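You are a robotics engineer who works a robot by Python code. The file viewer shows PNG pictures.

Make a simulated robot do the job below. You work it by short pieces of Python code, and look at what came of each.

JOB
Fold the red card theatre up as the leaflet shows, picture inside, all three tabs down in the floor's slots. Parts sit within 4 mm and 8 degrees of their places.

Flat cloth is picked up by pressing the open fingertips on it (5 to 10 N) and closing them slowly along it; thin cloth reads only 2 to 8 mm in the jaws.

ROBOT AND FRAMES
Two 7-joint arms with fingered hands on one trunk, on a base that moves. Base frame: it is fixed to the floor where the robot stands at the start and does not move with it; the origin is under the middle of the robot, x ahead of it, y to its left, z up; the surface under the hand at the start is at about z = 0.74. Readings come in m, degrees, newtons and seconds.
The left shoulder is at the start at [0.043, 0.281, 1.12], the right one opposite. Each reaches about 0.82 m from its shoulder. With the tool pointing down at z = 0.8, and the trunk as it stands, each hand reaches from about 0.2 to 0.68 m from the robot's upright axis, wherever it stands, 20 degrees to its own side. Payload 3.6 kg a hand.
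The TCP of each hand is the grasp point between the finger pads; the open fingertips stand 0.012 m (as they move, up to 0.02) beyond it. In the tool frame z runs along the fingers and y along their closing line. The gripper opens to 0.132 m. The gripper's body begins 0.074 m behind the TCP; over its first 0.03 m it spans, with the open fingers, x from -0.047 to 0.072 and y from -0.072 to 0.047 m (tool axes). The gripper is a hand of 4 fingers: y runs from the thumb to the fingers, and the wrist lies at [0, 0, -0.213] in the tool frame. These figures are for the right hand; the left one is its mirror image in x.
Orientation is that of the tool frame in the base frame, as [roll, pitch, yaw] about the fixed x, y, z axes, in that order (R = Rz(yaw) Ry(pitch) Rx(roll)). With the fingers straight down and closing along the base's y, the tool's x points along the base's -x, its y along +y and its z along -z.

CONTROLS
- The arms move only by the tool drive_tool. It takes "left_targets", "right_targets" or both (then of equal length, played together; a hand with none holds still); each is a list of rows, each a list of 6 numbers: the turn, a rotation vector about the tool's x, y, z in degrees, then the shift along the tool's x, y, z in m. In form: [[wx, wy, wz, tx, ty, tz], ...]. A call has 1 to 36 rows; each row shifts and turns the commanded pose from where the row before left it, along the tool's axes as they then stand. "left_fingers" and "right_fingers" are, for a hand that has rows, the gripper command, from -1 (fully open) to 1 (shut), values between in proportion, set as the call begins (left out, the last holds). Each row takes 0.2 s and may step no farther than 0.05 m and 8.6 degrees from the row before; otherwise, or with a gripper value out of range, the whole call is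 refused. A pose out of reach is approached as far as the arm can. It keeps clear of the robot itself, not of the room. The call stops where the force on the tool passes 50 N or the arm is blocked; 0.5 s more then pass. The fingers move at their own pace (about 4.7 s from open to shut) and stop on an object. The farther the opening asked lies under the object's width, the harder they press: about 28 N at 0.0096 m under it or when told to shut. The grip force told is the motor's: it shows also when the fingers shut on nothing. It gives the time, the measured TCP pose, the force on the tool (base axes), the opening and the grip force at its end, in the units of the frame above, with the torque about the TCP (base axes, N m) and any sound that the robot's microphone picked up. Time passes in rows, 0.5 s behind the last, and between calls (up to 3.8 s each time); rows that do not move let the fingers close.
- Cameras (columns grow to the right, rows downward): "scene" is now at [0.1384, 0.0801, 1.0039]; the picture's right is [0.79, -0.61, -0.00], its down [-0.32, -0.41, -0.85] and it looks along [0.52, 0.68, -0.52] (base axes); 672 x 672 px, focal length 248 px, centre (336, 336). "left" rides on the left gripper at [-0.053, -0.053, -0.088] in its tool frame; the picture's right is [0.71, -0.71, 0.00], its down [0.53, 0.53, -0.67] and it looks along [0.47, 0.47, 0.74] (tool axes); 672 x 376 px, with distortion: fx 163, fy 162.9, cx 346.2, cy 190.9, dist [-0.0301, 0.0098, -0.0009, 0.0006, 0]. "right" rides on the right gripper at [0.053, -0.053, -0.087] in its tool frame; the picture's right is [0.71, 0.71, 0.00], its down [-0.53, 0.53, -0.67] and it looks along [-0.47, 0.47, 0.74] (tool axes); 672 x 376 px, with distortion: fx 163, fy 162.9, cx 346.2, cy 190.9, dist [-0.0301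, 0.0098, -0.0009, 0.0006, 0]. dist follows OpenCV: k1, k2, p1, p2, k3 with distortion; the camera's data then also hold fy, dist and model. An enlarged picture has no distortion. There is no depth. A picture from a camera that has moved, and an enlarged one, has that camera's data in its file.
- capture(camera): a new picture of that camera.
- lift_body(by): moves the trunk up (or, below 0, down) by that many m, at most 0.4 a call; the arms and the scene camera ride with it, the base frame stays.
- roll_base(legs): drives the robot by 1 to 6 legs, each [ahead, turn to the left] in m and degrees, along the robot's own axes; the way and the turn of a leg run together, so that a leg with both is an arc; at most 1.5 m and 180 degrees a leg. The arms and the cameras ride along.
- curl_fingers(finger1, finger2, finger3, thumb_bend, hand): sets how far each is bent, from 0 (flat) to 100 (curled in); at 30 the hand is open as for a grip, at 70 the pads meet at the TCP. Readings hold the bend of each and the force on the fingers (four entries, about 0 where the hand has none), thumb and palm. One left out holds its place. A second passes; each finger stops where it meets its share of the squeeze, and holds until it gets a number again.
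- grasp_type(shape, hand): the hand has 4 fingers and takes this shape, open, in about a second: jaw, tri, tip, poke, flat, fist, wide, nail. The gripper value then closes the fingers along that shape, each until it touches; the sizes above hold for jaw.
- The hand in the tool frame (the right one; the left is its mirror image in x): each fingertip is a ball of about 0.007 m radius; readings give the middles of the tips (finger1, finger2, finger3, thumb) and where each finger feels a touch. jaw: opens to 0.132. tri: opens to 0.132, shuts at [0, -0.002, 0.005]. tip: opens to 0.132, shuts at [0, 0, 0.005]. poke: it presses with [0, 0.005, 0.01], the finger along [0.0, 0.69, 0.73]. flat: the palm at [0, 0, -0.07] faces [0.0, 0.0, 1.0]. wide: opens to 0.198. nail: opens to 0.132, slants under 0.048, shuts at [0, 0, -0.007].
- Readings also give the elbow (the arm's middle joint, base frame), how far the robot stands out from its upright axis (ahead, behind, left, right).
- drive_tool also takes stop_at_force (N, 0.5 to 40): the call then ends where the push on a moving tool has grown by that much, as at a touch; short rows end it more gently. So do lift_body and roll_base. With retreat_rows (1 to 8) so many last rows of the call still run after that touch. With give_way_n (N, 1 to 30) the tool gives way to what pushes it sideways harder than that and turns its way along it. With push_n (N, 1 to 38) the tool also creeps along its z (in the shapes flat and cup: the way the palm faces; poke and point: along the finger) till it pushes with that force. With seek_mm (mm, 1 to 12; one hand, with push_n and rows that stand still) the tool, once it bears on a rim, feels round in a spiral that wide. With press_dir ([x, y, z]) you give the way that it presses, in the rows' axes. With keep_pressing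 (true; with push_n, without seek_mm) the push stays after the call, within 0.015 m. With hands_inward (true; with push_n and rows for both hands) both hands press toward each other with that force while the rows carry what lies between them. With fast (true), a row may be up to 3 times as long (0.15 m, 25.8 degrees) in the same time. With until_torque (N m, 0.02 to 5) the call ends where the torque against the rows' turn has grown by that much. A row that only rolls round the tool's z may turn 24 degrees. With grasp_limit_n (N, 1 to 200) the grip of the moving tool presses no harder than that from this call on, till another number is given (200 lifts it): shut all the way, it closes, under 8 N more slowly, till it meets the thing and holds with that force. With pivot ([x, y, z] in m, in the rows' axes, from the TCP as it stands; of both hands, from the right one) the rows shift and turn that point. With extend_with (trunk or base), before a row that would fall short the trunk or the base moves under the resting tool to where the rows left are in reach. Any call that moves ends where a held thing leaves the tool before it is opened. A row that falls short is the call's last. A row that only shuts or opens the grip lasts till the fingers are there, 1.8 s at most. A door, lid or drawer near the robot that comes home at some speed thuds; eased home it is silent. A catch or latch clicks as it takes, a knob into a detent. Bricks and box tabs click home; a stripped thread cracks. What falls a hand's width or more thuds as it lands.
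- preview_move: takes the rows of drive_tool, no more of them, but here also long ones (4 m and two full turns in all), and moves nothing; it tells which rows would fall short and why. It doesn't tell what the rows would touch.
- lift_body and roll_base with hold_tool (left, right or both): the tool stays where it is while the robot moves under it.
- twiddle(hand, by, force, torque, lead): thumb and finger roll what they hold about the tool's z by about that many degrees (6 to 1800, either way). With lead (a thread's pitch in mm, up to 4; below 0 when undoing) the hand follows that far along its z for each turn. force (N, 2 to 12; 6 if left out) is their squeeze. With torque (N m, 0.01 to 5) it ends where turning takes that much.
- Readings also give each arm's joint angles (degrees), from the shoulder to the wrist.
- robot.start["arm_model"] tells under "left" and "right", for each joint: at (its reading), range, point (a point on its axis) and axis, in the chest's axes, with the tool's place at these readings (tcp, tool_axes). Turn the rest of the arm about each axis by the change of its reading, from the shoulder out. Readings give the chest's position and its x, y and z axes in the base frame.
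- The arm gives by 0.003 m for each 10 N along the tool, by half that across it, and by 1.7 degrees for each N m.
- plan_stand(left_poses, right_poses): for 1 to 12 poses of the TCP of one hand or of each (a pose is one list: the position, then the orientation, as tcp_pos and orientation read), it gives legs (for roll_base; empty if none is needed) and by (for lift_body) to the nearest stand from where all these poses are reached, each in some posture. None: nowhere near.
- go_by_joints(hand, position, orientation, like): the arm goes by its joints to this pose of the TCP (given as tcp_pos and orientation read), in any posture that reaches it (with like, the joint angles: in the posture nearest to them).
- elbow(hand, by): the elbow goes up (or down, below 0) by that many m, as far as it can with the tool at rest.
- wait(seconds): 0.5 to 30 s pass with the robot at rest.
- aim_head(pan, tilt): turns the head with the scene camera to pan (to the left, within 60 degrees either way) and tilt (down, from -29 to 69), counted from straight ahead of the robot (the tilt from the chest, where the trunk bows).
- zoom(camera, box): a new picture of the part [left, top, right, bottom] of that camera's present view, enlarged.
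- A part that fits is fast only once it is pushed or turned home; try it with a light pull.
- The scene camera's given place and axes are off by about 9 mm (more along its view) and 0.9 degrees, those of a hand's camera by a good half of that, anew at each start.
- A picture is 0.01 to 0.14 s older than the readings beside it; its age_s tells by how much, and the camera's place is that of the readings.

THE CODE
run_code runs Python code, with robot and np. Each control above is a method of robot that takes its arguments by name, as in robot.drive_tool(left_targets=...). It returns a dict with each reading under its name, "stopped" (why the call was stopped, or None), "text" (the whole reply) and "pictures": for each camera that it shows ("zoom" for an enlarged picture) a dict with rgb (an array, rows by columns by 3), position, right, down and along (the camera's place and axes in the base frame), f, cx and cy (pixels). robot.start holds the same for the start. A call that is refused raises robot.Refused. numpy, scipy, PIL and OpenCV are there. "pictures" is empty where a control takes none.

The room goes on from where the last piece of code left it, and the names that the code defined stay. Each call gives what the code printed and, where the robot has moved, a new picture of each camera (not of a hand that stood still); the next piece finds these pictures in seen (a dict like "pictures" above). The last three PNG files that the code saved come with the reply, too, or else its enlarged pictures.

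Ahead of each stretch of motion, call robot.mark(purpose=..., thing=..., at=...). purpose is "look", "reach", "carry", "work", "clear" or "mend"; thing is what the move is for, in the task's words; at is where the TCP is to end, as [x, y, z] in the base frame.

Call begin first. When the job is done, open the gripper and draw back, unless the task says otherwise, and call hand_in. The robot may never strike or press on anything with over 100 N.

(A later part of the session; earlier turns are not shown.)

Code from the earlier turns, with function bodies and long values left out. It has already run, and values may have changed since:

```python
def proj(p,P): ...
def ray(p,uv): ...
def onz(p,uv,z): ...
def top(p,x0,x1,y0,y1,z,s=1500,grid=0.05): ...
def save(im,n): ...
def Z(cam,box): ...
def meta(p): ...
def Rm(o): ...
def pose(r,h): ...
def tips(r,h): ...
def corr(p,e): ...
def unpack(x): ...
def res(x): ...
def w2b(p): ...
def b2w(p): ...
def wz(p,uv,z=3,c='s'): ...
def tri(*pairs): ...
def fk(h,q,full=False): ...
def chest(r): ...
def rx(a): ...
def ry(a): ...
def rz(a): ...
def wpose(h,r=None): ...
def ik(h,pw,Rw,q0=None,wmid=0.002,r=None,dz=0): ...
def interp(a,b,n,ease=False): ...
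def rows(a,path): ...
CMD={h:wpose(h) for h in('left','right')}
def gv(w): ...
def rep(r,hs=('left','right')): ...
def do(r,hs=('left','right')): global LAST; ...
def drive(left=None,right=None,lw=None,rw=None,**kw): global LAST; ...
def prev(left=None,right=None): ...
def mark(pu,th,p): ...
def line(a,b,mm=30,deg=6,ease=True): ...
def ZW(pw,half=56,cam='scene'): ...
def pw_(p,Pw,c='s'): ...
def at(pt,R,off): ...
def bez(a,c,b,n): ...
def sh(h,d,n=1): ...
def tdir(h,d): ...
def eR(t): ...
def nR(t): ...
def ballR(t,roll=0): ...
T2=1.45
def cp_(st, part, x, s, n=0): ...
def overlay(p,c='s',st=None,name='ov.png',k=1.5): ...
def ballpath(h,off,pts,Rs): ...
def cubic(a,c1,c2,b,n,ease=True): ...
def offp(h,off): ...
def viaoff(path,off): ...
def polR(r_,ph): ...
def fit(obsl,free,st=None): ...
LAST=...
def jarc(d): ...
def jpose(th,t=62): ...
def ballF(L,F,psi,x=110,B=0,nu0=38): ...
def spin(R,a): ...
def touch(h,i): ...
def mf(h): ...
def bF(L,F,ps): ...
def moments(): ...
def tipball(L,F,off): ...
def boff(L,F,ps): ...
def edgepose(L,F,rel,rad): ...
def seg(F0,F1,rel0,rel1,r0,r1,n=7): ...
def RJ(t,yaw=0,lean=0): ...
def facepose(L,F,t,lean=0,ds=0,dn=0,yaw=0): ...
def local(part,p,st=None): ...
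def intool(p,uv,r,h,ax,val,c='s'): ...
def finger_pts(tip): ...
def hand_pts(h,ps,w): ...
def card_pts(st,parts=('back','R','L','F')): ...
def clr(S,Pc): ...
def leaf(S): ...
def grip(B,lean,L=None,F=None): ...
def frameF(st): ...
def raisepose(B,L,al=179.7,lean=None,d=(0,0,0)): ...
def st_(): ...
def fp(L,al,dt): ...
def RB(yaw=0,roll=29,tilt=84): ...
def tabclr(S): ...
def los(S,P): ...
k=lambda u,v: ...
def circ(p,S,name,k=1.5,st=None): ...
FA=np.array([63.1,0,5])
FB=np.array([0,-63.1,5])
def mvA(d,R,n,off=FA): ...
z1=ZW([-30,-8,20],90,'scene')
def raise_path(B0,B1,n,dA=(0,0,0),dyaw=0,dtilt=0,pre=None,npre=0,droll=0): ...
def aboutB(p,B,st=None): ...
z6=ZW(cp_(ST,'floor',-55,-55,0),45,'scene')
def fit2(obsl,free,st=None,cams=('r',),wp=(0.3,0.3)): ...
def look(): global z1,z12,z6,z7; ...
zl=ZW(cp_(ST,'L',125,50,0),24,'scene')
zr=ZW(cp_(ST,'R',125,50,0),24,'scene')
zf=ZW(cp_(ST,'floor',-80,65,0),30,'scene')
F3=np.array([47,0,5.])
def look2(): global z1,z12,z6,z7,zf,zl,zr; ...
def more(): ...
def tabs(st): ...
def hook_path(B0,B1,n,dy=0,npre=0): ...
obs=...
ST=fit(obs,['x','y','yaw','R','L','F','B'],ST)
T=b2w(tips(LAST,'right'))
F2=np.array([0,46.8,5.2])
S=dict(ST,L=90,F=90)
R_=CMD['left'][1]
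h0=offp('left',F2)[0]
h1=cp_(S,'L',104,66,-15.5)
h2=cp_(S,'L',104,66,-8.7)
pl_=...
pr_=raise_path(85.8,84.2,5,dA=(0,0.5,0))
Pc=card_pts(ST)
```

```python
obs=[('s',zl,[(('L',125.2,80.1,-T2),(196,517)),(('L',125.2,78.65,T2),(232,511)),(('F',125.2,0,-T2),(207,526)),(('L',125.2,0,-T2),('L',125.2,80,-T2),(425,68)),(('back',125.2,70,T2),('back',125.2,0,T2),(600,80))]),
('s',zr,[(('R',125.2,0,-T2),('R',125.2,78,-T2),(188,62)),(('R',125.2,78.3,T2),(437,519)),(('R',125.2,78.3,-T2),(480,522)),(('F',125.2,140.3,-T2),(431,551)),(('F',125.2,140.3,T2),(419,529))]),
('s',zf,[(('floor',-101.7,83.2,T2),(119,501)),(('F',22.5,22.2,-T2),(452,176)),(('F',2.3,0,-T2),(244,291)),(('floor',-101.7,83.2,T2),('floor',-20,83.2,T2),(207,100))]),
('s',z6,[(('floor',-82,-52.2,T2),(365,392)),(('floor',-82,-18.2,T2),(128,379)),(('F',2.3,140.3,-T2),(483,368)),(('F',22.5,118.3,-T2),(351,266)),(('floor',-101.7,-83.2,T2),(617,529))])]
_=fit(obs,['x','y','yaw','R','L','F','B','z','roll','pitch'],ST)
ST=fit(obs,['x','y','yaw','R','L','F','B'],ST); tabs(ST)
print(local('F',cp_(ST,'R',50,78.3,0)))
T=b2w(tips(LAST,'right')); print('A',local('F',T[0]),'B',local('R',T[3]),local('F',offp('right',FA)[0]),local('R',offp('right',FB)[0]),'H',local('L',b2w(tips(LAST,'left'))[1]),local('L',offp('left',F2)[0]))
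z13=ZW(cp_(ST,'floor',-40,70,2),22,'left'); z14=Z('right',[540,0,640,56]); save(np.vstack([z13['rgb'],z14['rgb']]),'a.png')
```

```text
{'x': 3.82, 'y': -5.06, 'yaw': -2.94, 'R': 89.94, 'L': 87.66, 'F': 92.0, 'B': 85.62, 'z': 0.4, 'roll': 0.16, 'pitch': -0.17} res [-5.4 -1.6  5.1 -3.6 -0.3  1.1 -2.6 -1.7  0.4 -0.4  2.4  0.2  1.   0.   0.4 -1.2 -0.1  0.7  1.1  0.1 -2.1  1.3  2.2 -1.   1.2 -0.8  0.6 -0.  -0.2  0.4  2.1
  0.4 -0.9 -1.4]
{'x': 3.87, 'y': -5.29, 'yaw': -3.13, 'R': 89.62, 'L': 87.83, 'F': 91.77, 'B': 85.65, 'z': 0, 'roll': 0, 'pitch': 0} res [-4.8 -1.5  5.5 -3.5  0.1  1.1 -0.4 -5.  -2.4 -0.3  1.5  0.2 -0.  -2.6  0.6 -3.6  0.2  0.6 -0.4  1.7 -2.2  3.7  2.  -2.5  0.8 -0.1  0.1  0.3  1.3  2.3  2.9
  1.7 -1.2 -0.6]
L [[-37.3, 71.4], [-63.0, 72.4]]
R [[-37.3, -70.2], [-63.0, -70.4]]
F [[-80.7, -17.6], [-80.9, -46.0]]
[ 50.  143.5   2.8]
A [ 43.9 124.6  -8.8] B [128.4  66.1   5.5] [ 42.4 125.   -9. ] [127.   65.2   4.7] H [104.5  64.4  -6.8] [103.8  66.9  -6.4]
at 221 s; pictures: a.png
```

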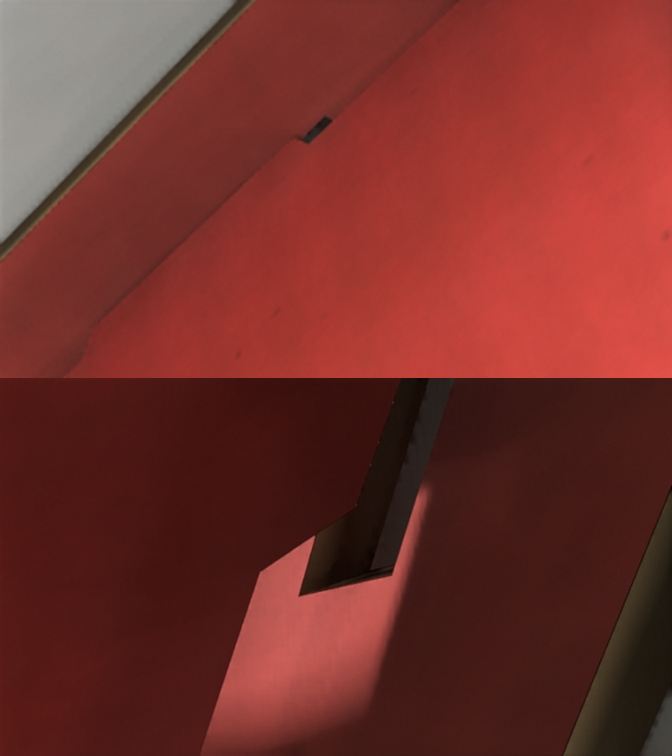

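```python
Q=rz(ST['yaw']); pl_=sh('left',Q@[0,-2.1,0],4)
mark('mend','theatre left wall (nudge its tab over the slot)',pl_[-1][0])
r=drive(left=pl_); st_(); ST.update(L=90,F=89.6); look2(); print(touch('left',1))
```

```text
t 222.3 stopped: None
left p [ -4.2  76.6 116.2] cmd [ -3.6  75.5 115.1] dR [ 0.  -0.1  0. ] F [ 0.1 -0.8 -0.5] T [ 0.02 -0.01  0.  ] w 0.0795 ff [0.0, 0.2, 0.0, 0.1, 0.0, 0.1]
   tips [[-3.8, 121.3, 103.7], [-51.4, 75.6, 111.1], [-4.8, 30.6, 119.2], [42.3, 75.3, 111.2]] q [82.0, 39.3, -78.9, 110.9, -95.8, 72.9, 88.1] elb [-43. 399. 363.]
{'right_touch': [[0.0678, -0.0058, 0.0062], None, None, [0.0043, -0.0607, -0.0024]], "left joints allow a turn about the tool's z of": [260.0, -80.0]}
L [ 0.09 -0.76 -0.5 ] [ 0.02 -0.01  0.  ] R [-0.88 -0.16  2.8 ] [0.4, 0.0, 0.0, 0.1, 2.6, 0.1]
A [ 42.5 122.8  -9. ] B [127.8  66.1   5.5] [ 6.6  0.2 -1. ] [-2.1 -7.  -5.2] H [116.6  19.5  34.6] None
None
at 222 s; pictures: scene, a.png, b.png, c.png
```

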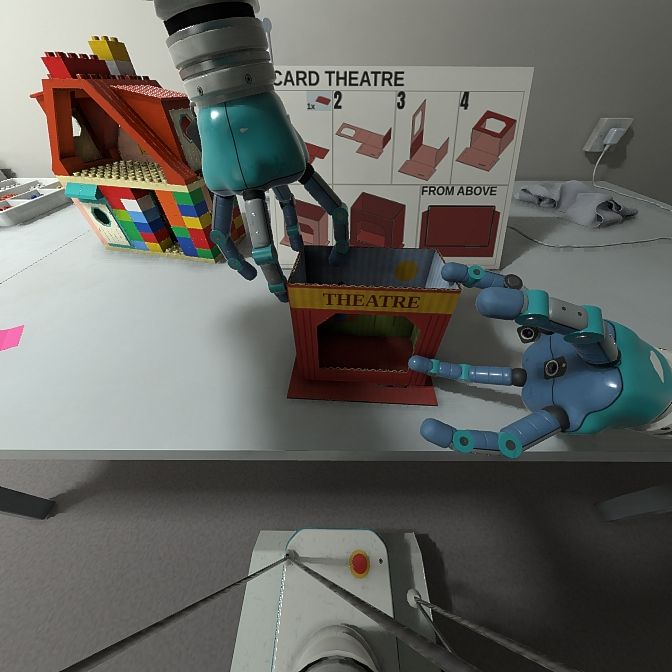

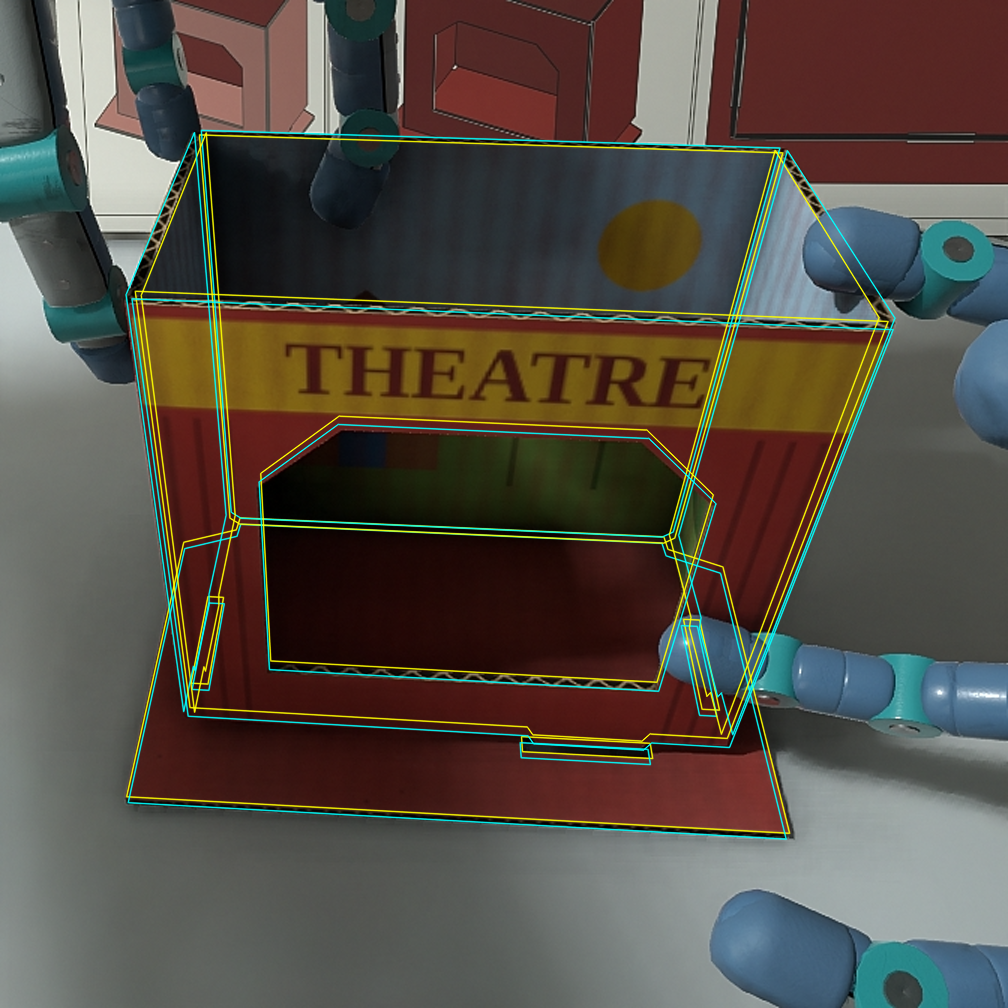

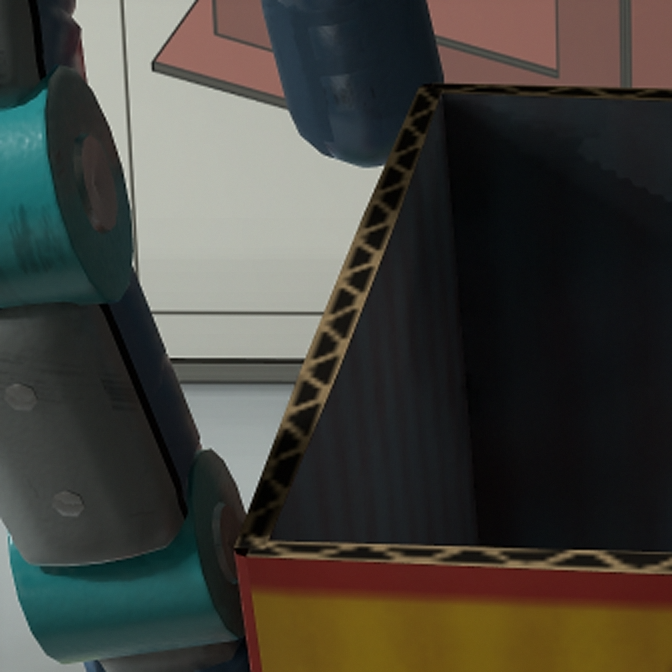

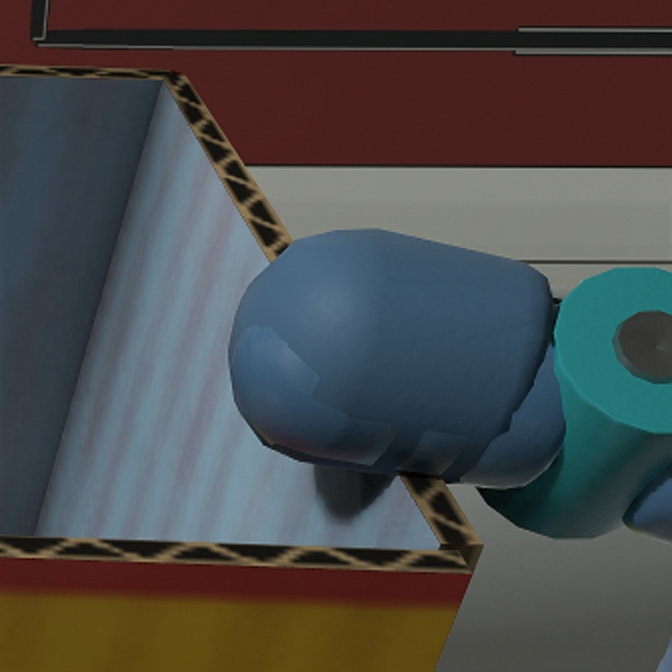

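```python
def more():
    global z13,z14
    save(zf['rgb'],'a.png'); save(z6['rgb'],'b.png')
    z13=ZW(cp_(ST,'floor',-44,70,2),24,'left'); z14=Z('right',[520,0,640,67]); save(np.vstack([z13['rgb'],z14['rgb']]),'c.png')
more()
```

```text
at 222 s; pictures: a.png, b.png, c.png
```

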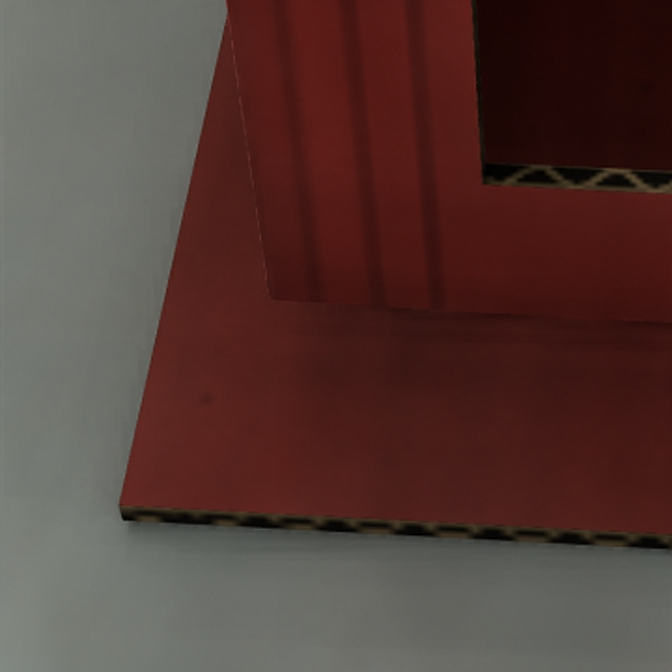

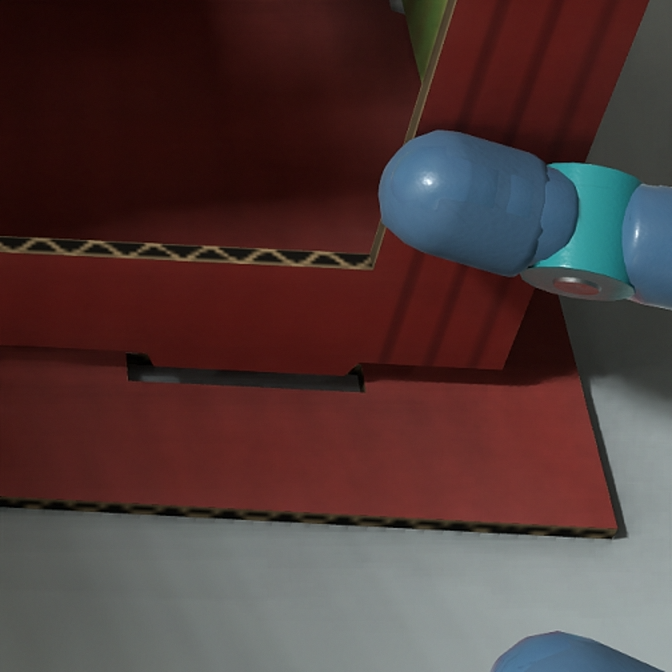

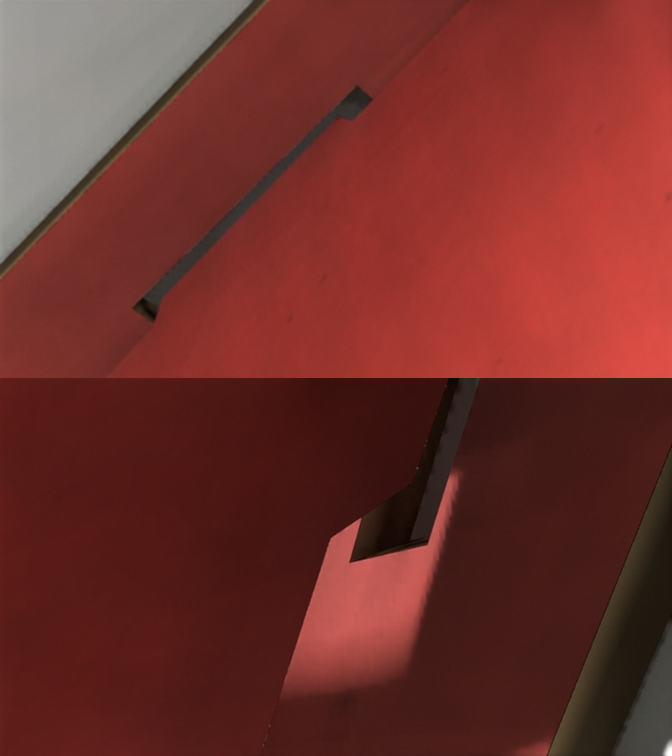

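```python
ST['B']=86.1
pr_=raise_path(86.1,90.4,9,pre=(0,0,-1.4),npre=3); pl_=hook_path(86.1,90.4,9)
mark('work','theatre box (press its tabs into the slots)',pr_[-1][0])
r=drive(left=pl_,right=pr_); st_(); print([l for l in r['text'].split('\n') if 'sound' in l.lower() or 'click' in l.lower()]); ST.update(L=90,F=90,B=90); look2()
```

```text
t 224.6 stopped: None
left p [-13.   75.5 112.8] cmd [-12.5  76.  114.1] dR [ 0.  -0.1  0. ] F [-0.  -0.1 -0.2] T [0.03 0.01 0.  ] w 0.0793 ff [0.1, 0.1, 0.0, 0.0, 0.0, 0.0]
   tips [[-12.6, 120.2, 100.3], [-60.3, 74.2, 108.6], [-13.5, 29.5, 115.8], [33.5, 74.3, 107.8]] q [81.7, 39.3, -79.1, 112.7, -96.6, 72.9, 90.0] elb [-41. 398. 366.]
right p [-117.8  -56.6  101.4] cmd [-118.5  -57.4   98.9] dR [-0.5 -0.4  0.1] F [1.3 0.6 5.3] T [-0.08 -0.25  0.08] w 0.113 ff [0.5, 0.0, 0.1, 0.0, 5.5, 0.0]
   tips [[-86.5, -51.2, 46.7], [-170.3, -37.0, 72.0], [-147.2, -51.7, 157.5], [-61.7, -66.9, 132.8]] q [-15.7, 19.8, -17.3, 118.9, -72.4, 58.1, -25.9] elb [-438. -356.   81.]
{'right_touch': [[0.0703, -0.0046, 0.0052], None, None, [0.004, -0.0632, -0.0024]], "left joints allow a turn about the tool's z of": [260.0, -80.0], "right joints allow a turn about the tool's z of": [310.0, -150.0], 'heard': 'click, click'}
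L [-0.03 -0.1  -0.2 ] [0.03 0.01 0.  ] R [1.31 0.56 5.3 ] [0.5, 0.0, 0.1, 0.0, 5.5, 0.0]
['heard: click, click']
A [ 45.3 120.8  -7.7] B [131.3  62.1   5.3] [ 7.6 -1.6 -4.2] [-0.8 -6.6 -5.4] H [114.3  19.3  36.2] None
at 225 s; pictures: scene, right, left, a.png, b.png, c.png
```

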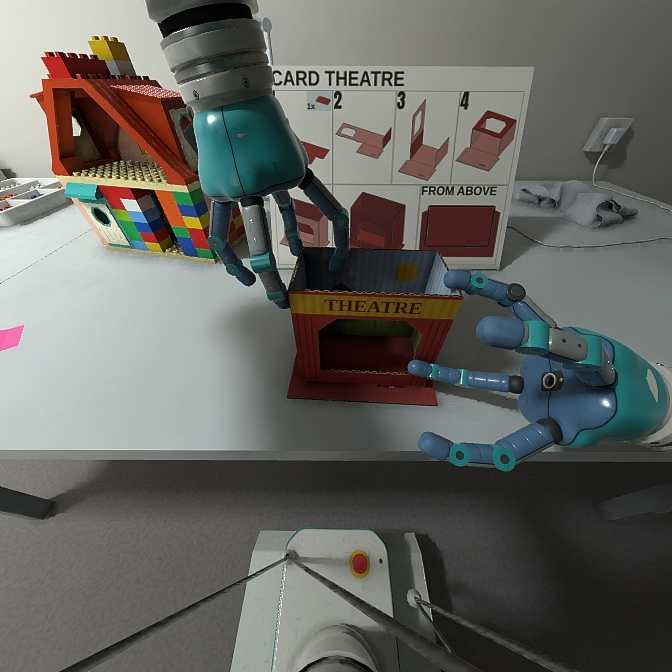

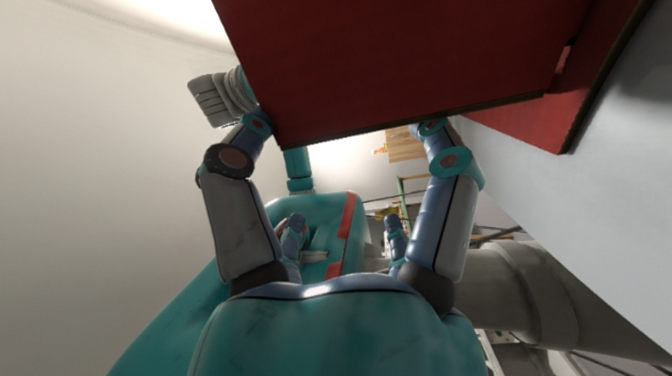

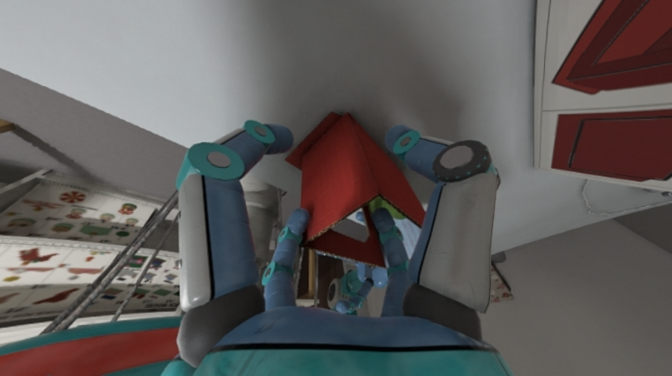

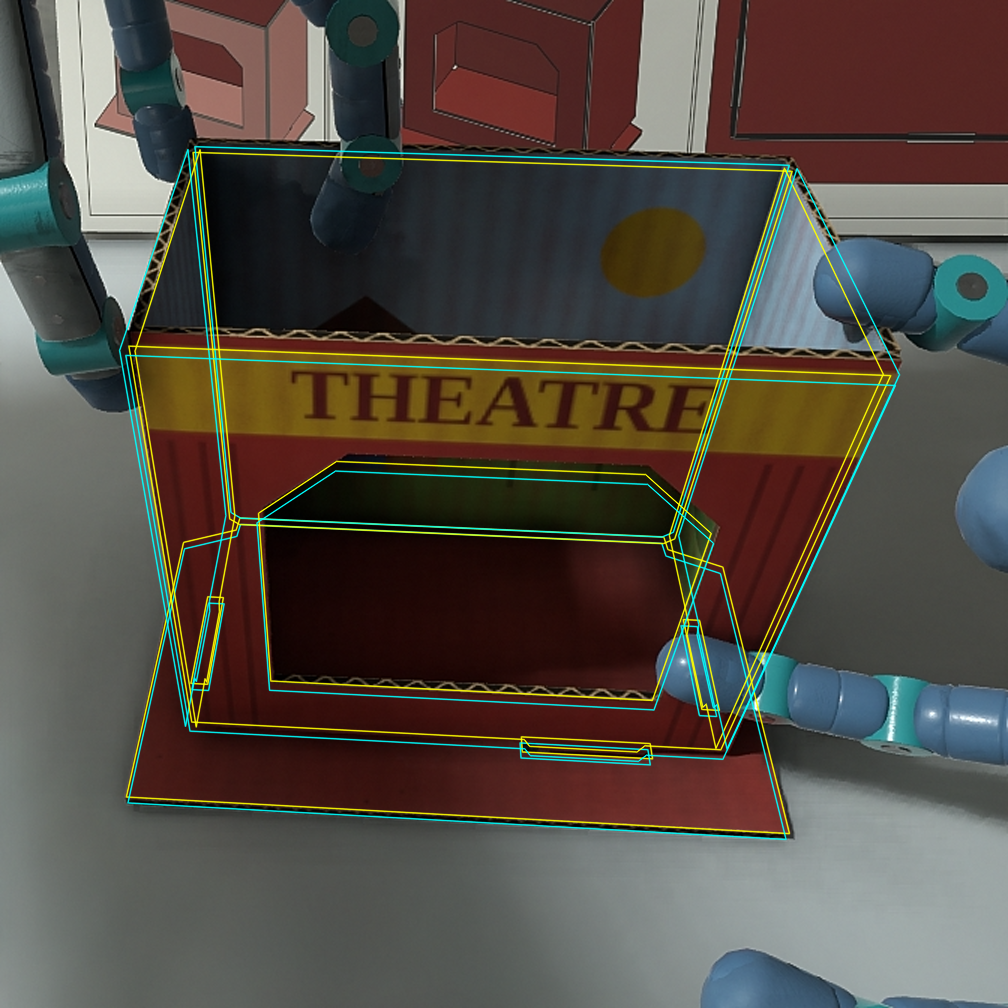

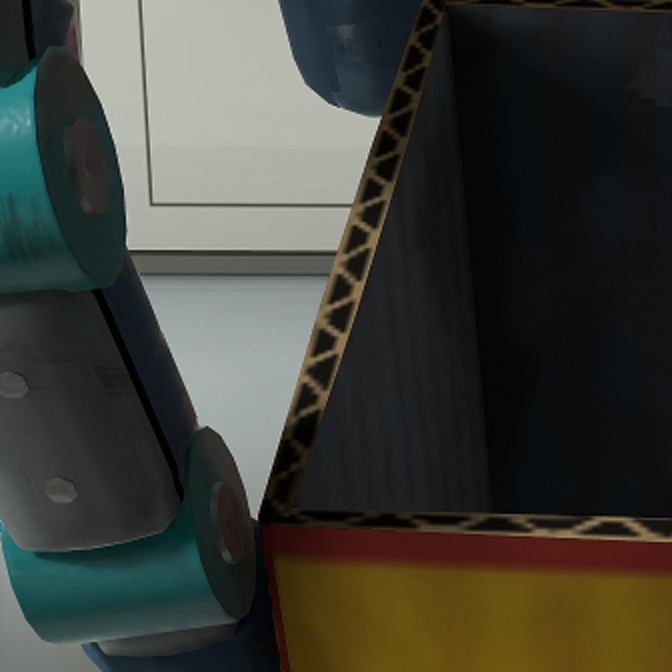

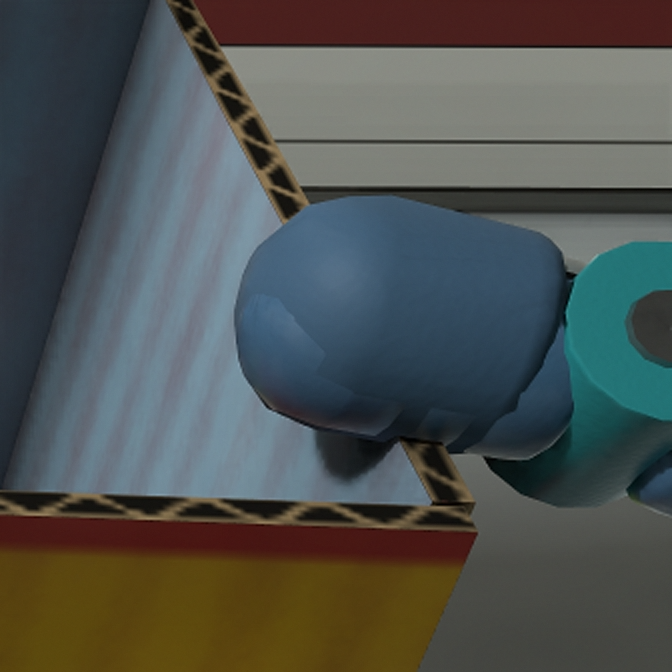

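```python
more()
```

```text
at 225 s; pictures: a.png, b.png, c.png
```

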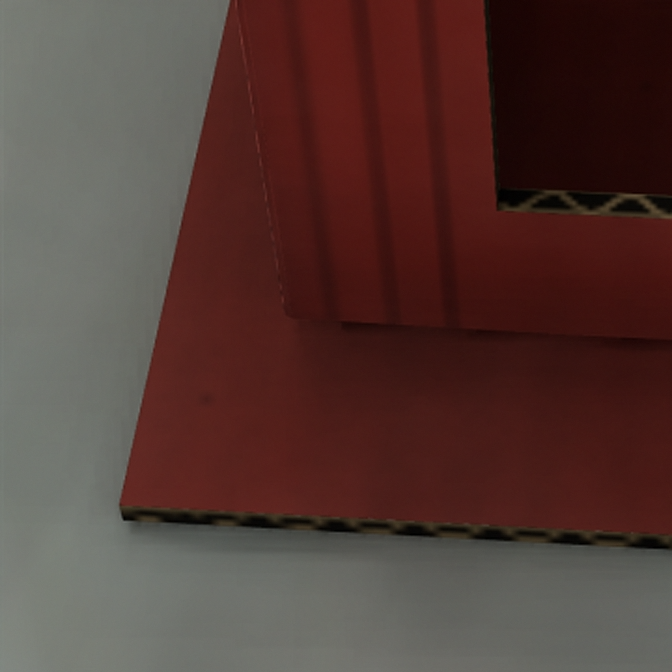

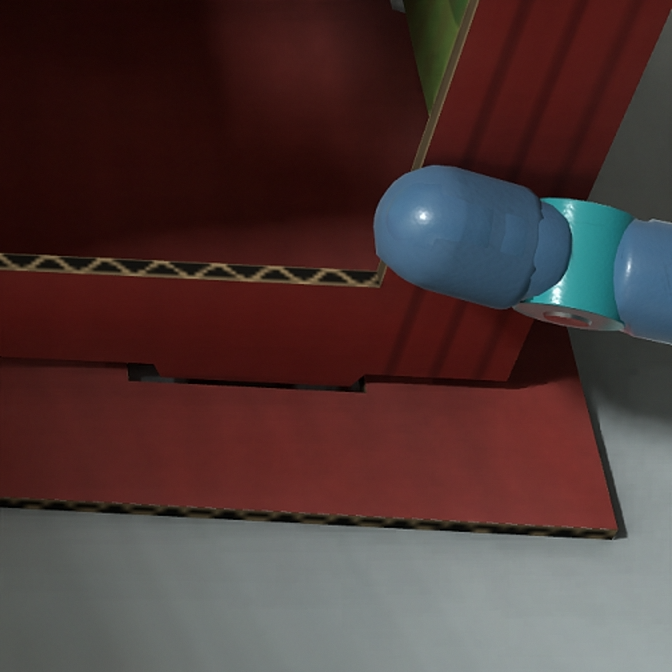

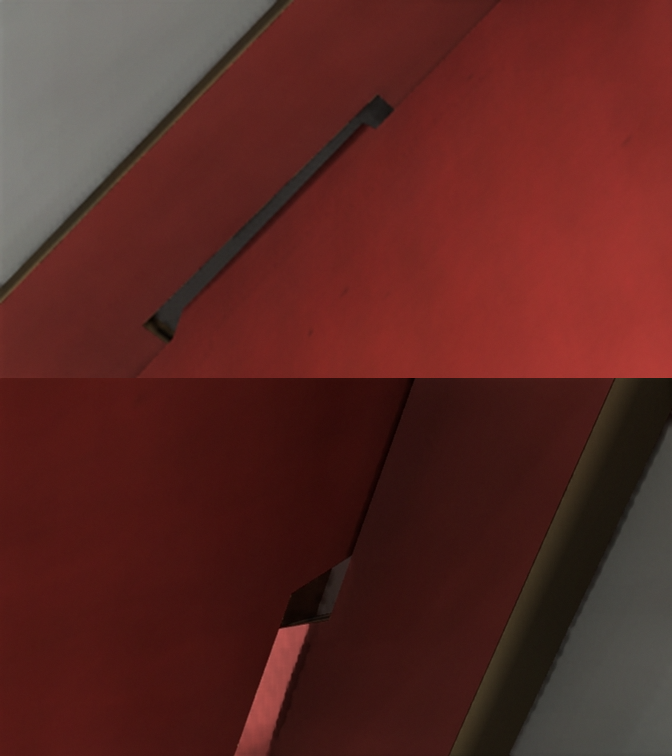

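```python
obs=[('s',zl,[(('L',125.2,80.1,-T2),(261,514)),(('L',125.2,78.65,T2),(298,508)),(('F',125.2,0,-T2),(274,525)),(('L',125.2,0,-T2),('L',125.2,80,-T2),(421,3)),(('back',125.2,70,T2),('back',125.2,0,T2),(600,8))]),
('s',zr,[(('R',125.2,0,-T2),('R',125.2,78,-T2),(193,0)),(('R',125.2,78.3,T2),(432,500)),(('R',125.2,78.3,-T2),(475,503)),(('F',125.2,140.3,-T2),(477,533)),(('F',125.2,0,-T2),('F',125.2,140,-T2),(2,516))]),
('s',zf,[(('floor',-101.7,83.2,T2),(120,505)),(('F',22.5,22.2,-T2),(497,210)),(('F',2.3,0,-T2),(291,318)),(('floor',-101.7,83.2,T2),('floor',-20,83.2,T2),(231,5))]),
('s',z6,[(('floor',-82,-52.2,T2),(365,392)),(('floor',-82,-18.2,T2),(128,380)),(('F',2.3,140.3,-T2),(509,382)),(('F',22.5,118.3,-T2),(380,287)),(('floor',-101.7,-83.2,T2),(617,529))])]
_=fit(obs,['x','y','yaw','R','L','F','B','z','roll','pitch'],ST); tabs(_)
ST=fit(obs,['x','y','yaw','R','L','F','B'],ST); tabs(ST)
print(local('F',cp_(ST,'R',50,78.3,0)), local('floor',cp_(ST,'F',-0.8,119,-T2)), local('floor',cp_(ST,'F',-0.8,90.6,-T2)))
zt=ZW(cp_(ST,'floor',-80,-40,0),24,'scene'); im=np.clip((zt['rgb']/255.)**0.6*300,0,255).astype(np.uint8); save(im,'a.png')
z14=Z('right',[490,60,590,116]); save(np.clip((z14['rgb']/255.)**0.6*300,0,255).astype(np.uint8),'b.png')
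overlay(zt,name='c.png')
```

```text
{'x': 3.97, 'y': -5.04, 'yaw': -2.82, 'R': 89.45, 'L': 90.78, 'F': 89.14, 'B': 87.85, 'z': 0.57, 'roll': 0.14, 'pitch': -0.61} res [-5.5 -0.5  3.4 -5.1 -1.4  1.2 -0.5 -4.1 -1.1 -0.5  2.5  0.4  0.8  2.3  0.5  0.5  2.3  0.9  1.2 -2.3  0.5  0.6  1.4  1.2 -0.5  1.1 -0.3 -1.5 -1.1  1.6 -0.2
 -1.4 -1.3]
L [[-37.3, 69.5], [-63.0, 69.1]]
R [[-37.3, -70.4], [-63.0, -70.6]]
F [[-80.2, -21.7], [-80.3, -50.1]]
{'x': 3.84, 'y': -5.24, 'yaw': -3.0, 'R': 89.14, 'L': 90.91, 'F': 89.0, 'B': 88.23, 'z': 0, 'roll': 0, 'pitch': 0} res [-5.1 -0.7  3.7 -5.3 -1.2  0.7  2.  -8.8 -5.1 -0.4  2.2  0.4  0.5 -1.3 -0.1  1.   0.9 -2.3  2.3 -1.2  2.3  1.8 -0.2  1.7 -0.5  1.1 -0.7 -0.3  1.2  2.2  1.5
 -0.1 -1.5]
L [[-37.3, 69.4], [-63.0, 69.0]]
R [[-37.3, -70.6], [-63.0, -70.9]]
F [[-80.2, -21.9], [-80.3, -50.3]]
[ 50.  139.9   2. ] [-81.7 -50.3   1.7] [-81.7 -21.9   1.7]
at 225 s; pictures: a.png, b.png, c.png
```

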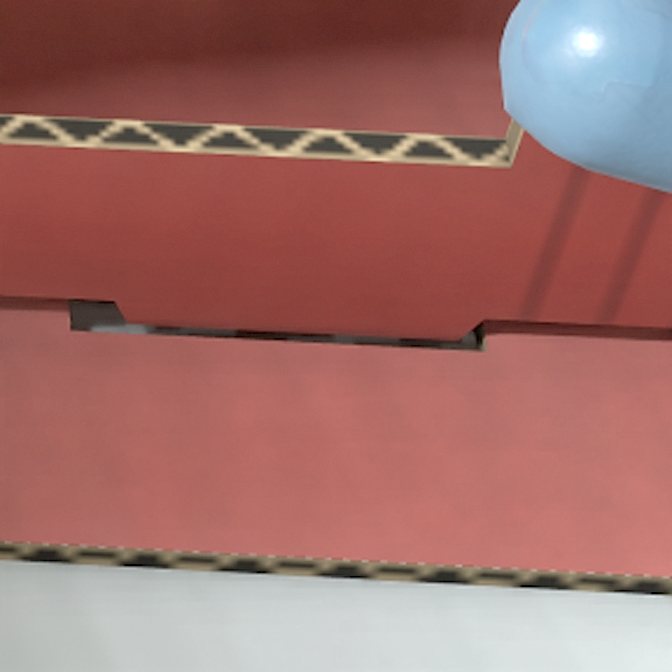

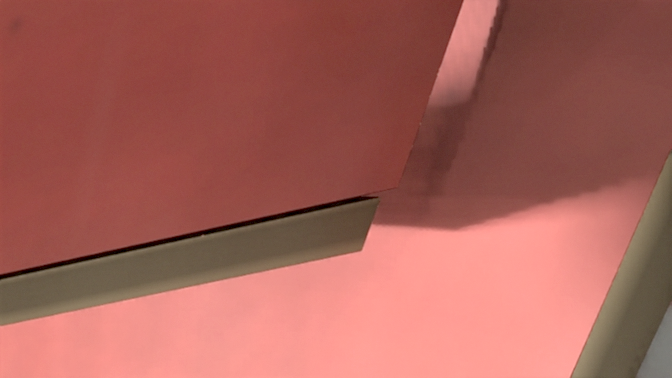

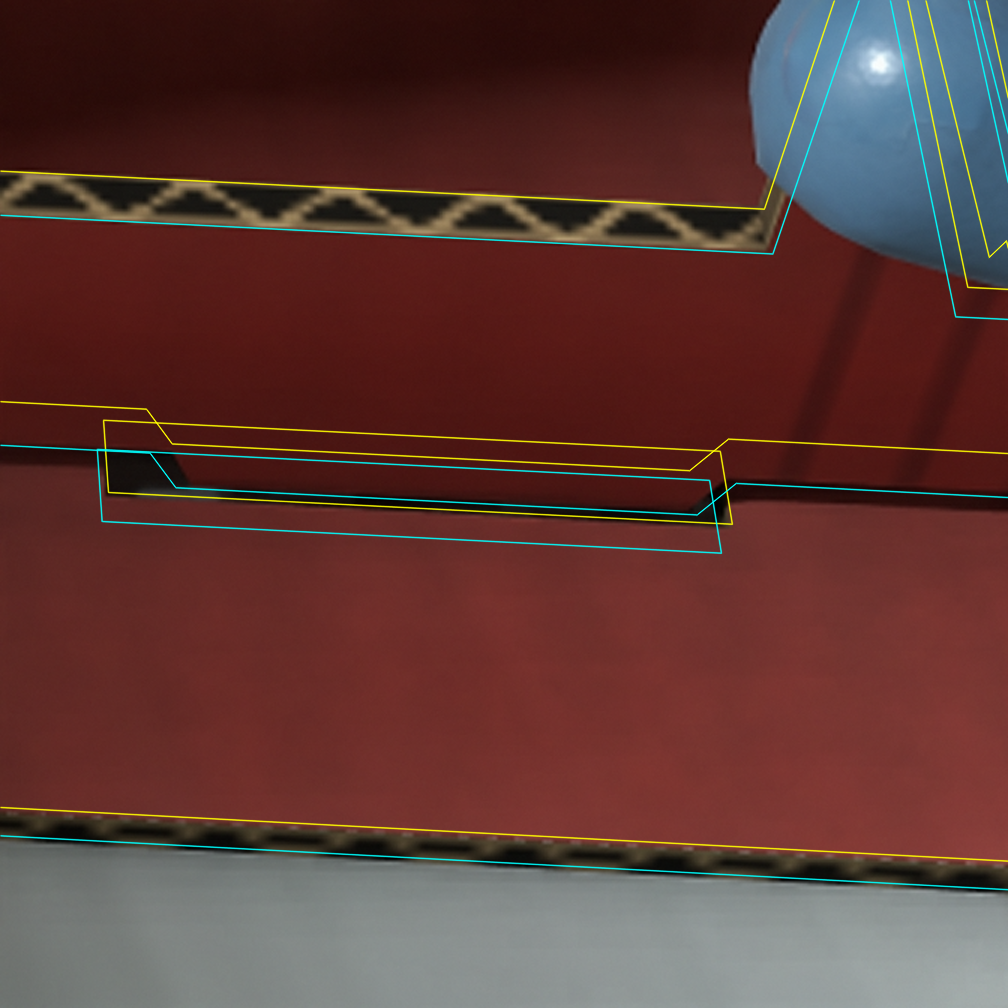

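```python
Q=rz(ST['yaw']); pr_=sh('right',Q@[-0.7,0.4,-4.6],6)
mark('work','theatre box (press its tabs home)',pr_[-1][0])
r=drive(right=pr_,stop_at_force=9); st_(); ST.update(B=90); look2(); more(); overlay(z1,name='a.png')
```

```text
t 226.3 stopped: None
right p [-120.   -55.5  100.3] cmd [-119.2  -57.    94.3] dR [-0.4 -1.1 -0.1] F [-0.8 -1.8  8.8] T [-0.15 -0.44 -0.03] w 0.1118 ff [1.3, 0.0, 0.1, 0.1, 10.6, 0.1]
   tips [[-88.1, -51.1, 46.9], [-172.1, -35.7, 70.3], [-150.1, -50.6, 156.0], [-66.6, -65.1, 130.9]] q [-15.9, 19.5, -17.5, 118.5, -72.4, 58.2, -27.0] elb [-438. -356.   84.]
{'right_touch': [[0.0691, -0.0042, 0.005], None, None, [0.0024, -0.0619, -0.003]], "right joints allow a turn about the tool's z of": [310.0, -150.0], 'heard': 'click'}
L [-0.21 -0.36 -0.1 ] [-0.02  0.02  0.04] R [-0.85 -1.84  8.8 ] [1.3, 0.0, 0.1, 0.1, 10.6, 0.1]
A [ 45.4 119.4  -9.2] B [129.4  67.1   7.6] [ 6.7 -0.7 -4.1] [-0.4 -7.9 -3.3] H [114.4  20.   35.9] None
at 226 s; pictures: scene, b.png, c.png, a.png
```

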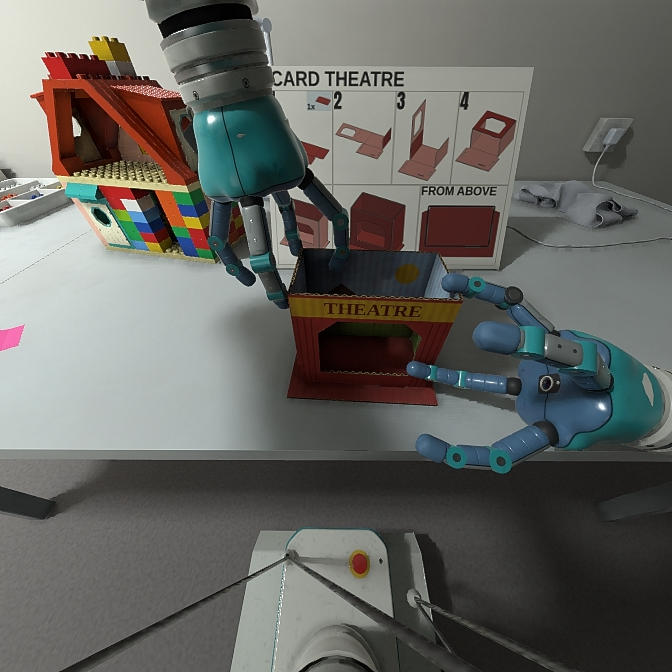

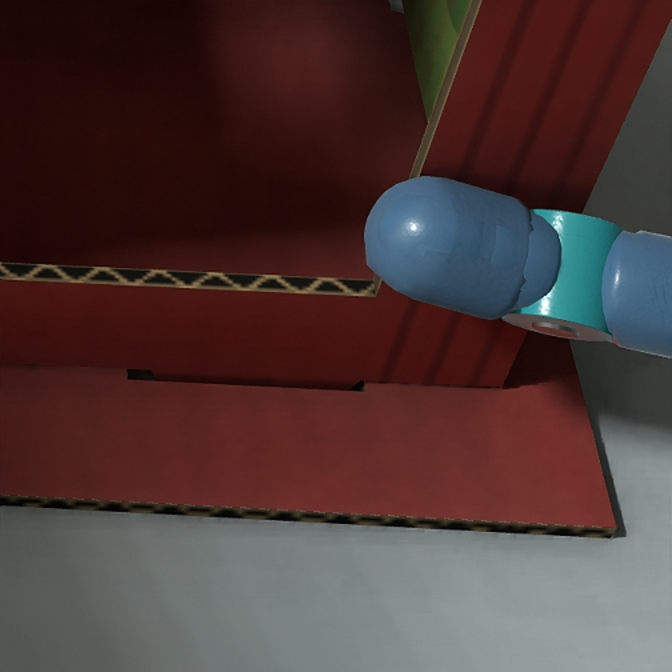

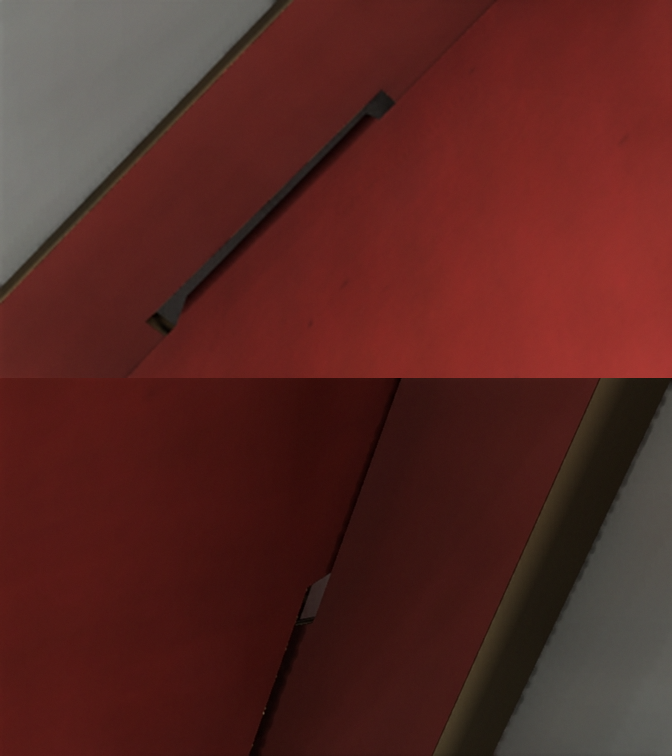

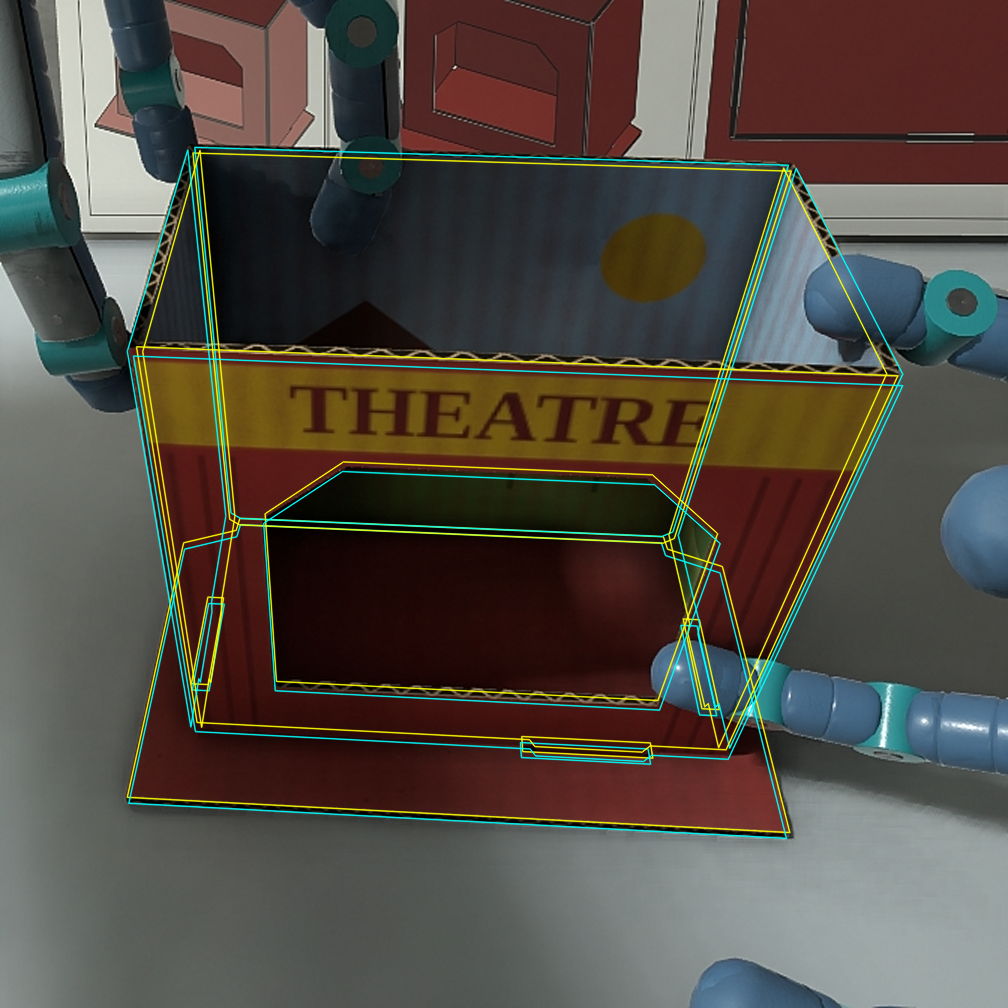

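```python
br=lambda p:np.clip((p['rgb']/255.)**0.6*300,0,255).astype(np.uint8)
z14=Z('right',[490,40,610,107]); z13=ZW(cp_(ST,'floor',-30,70,2),40,'left'); save(np.vstack([br(z14),br(z13)]),'a.png')
save(np.hstack([zl['rgb'],zr['rgb']]),'b.png'); save(br(zf),'c.png')
```

```text
at 226 s; pictures: a.png, b.png, c.png
```

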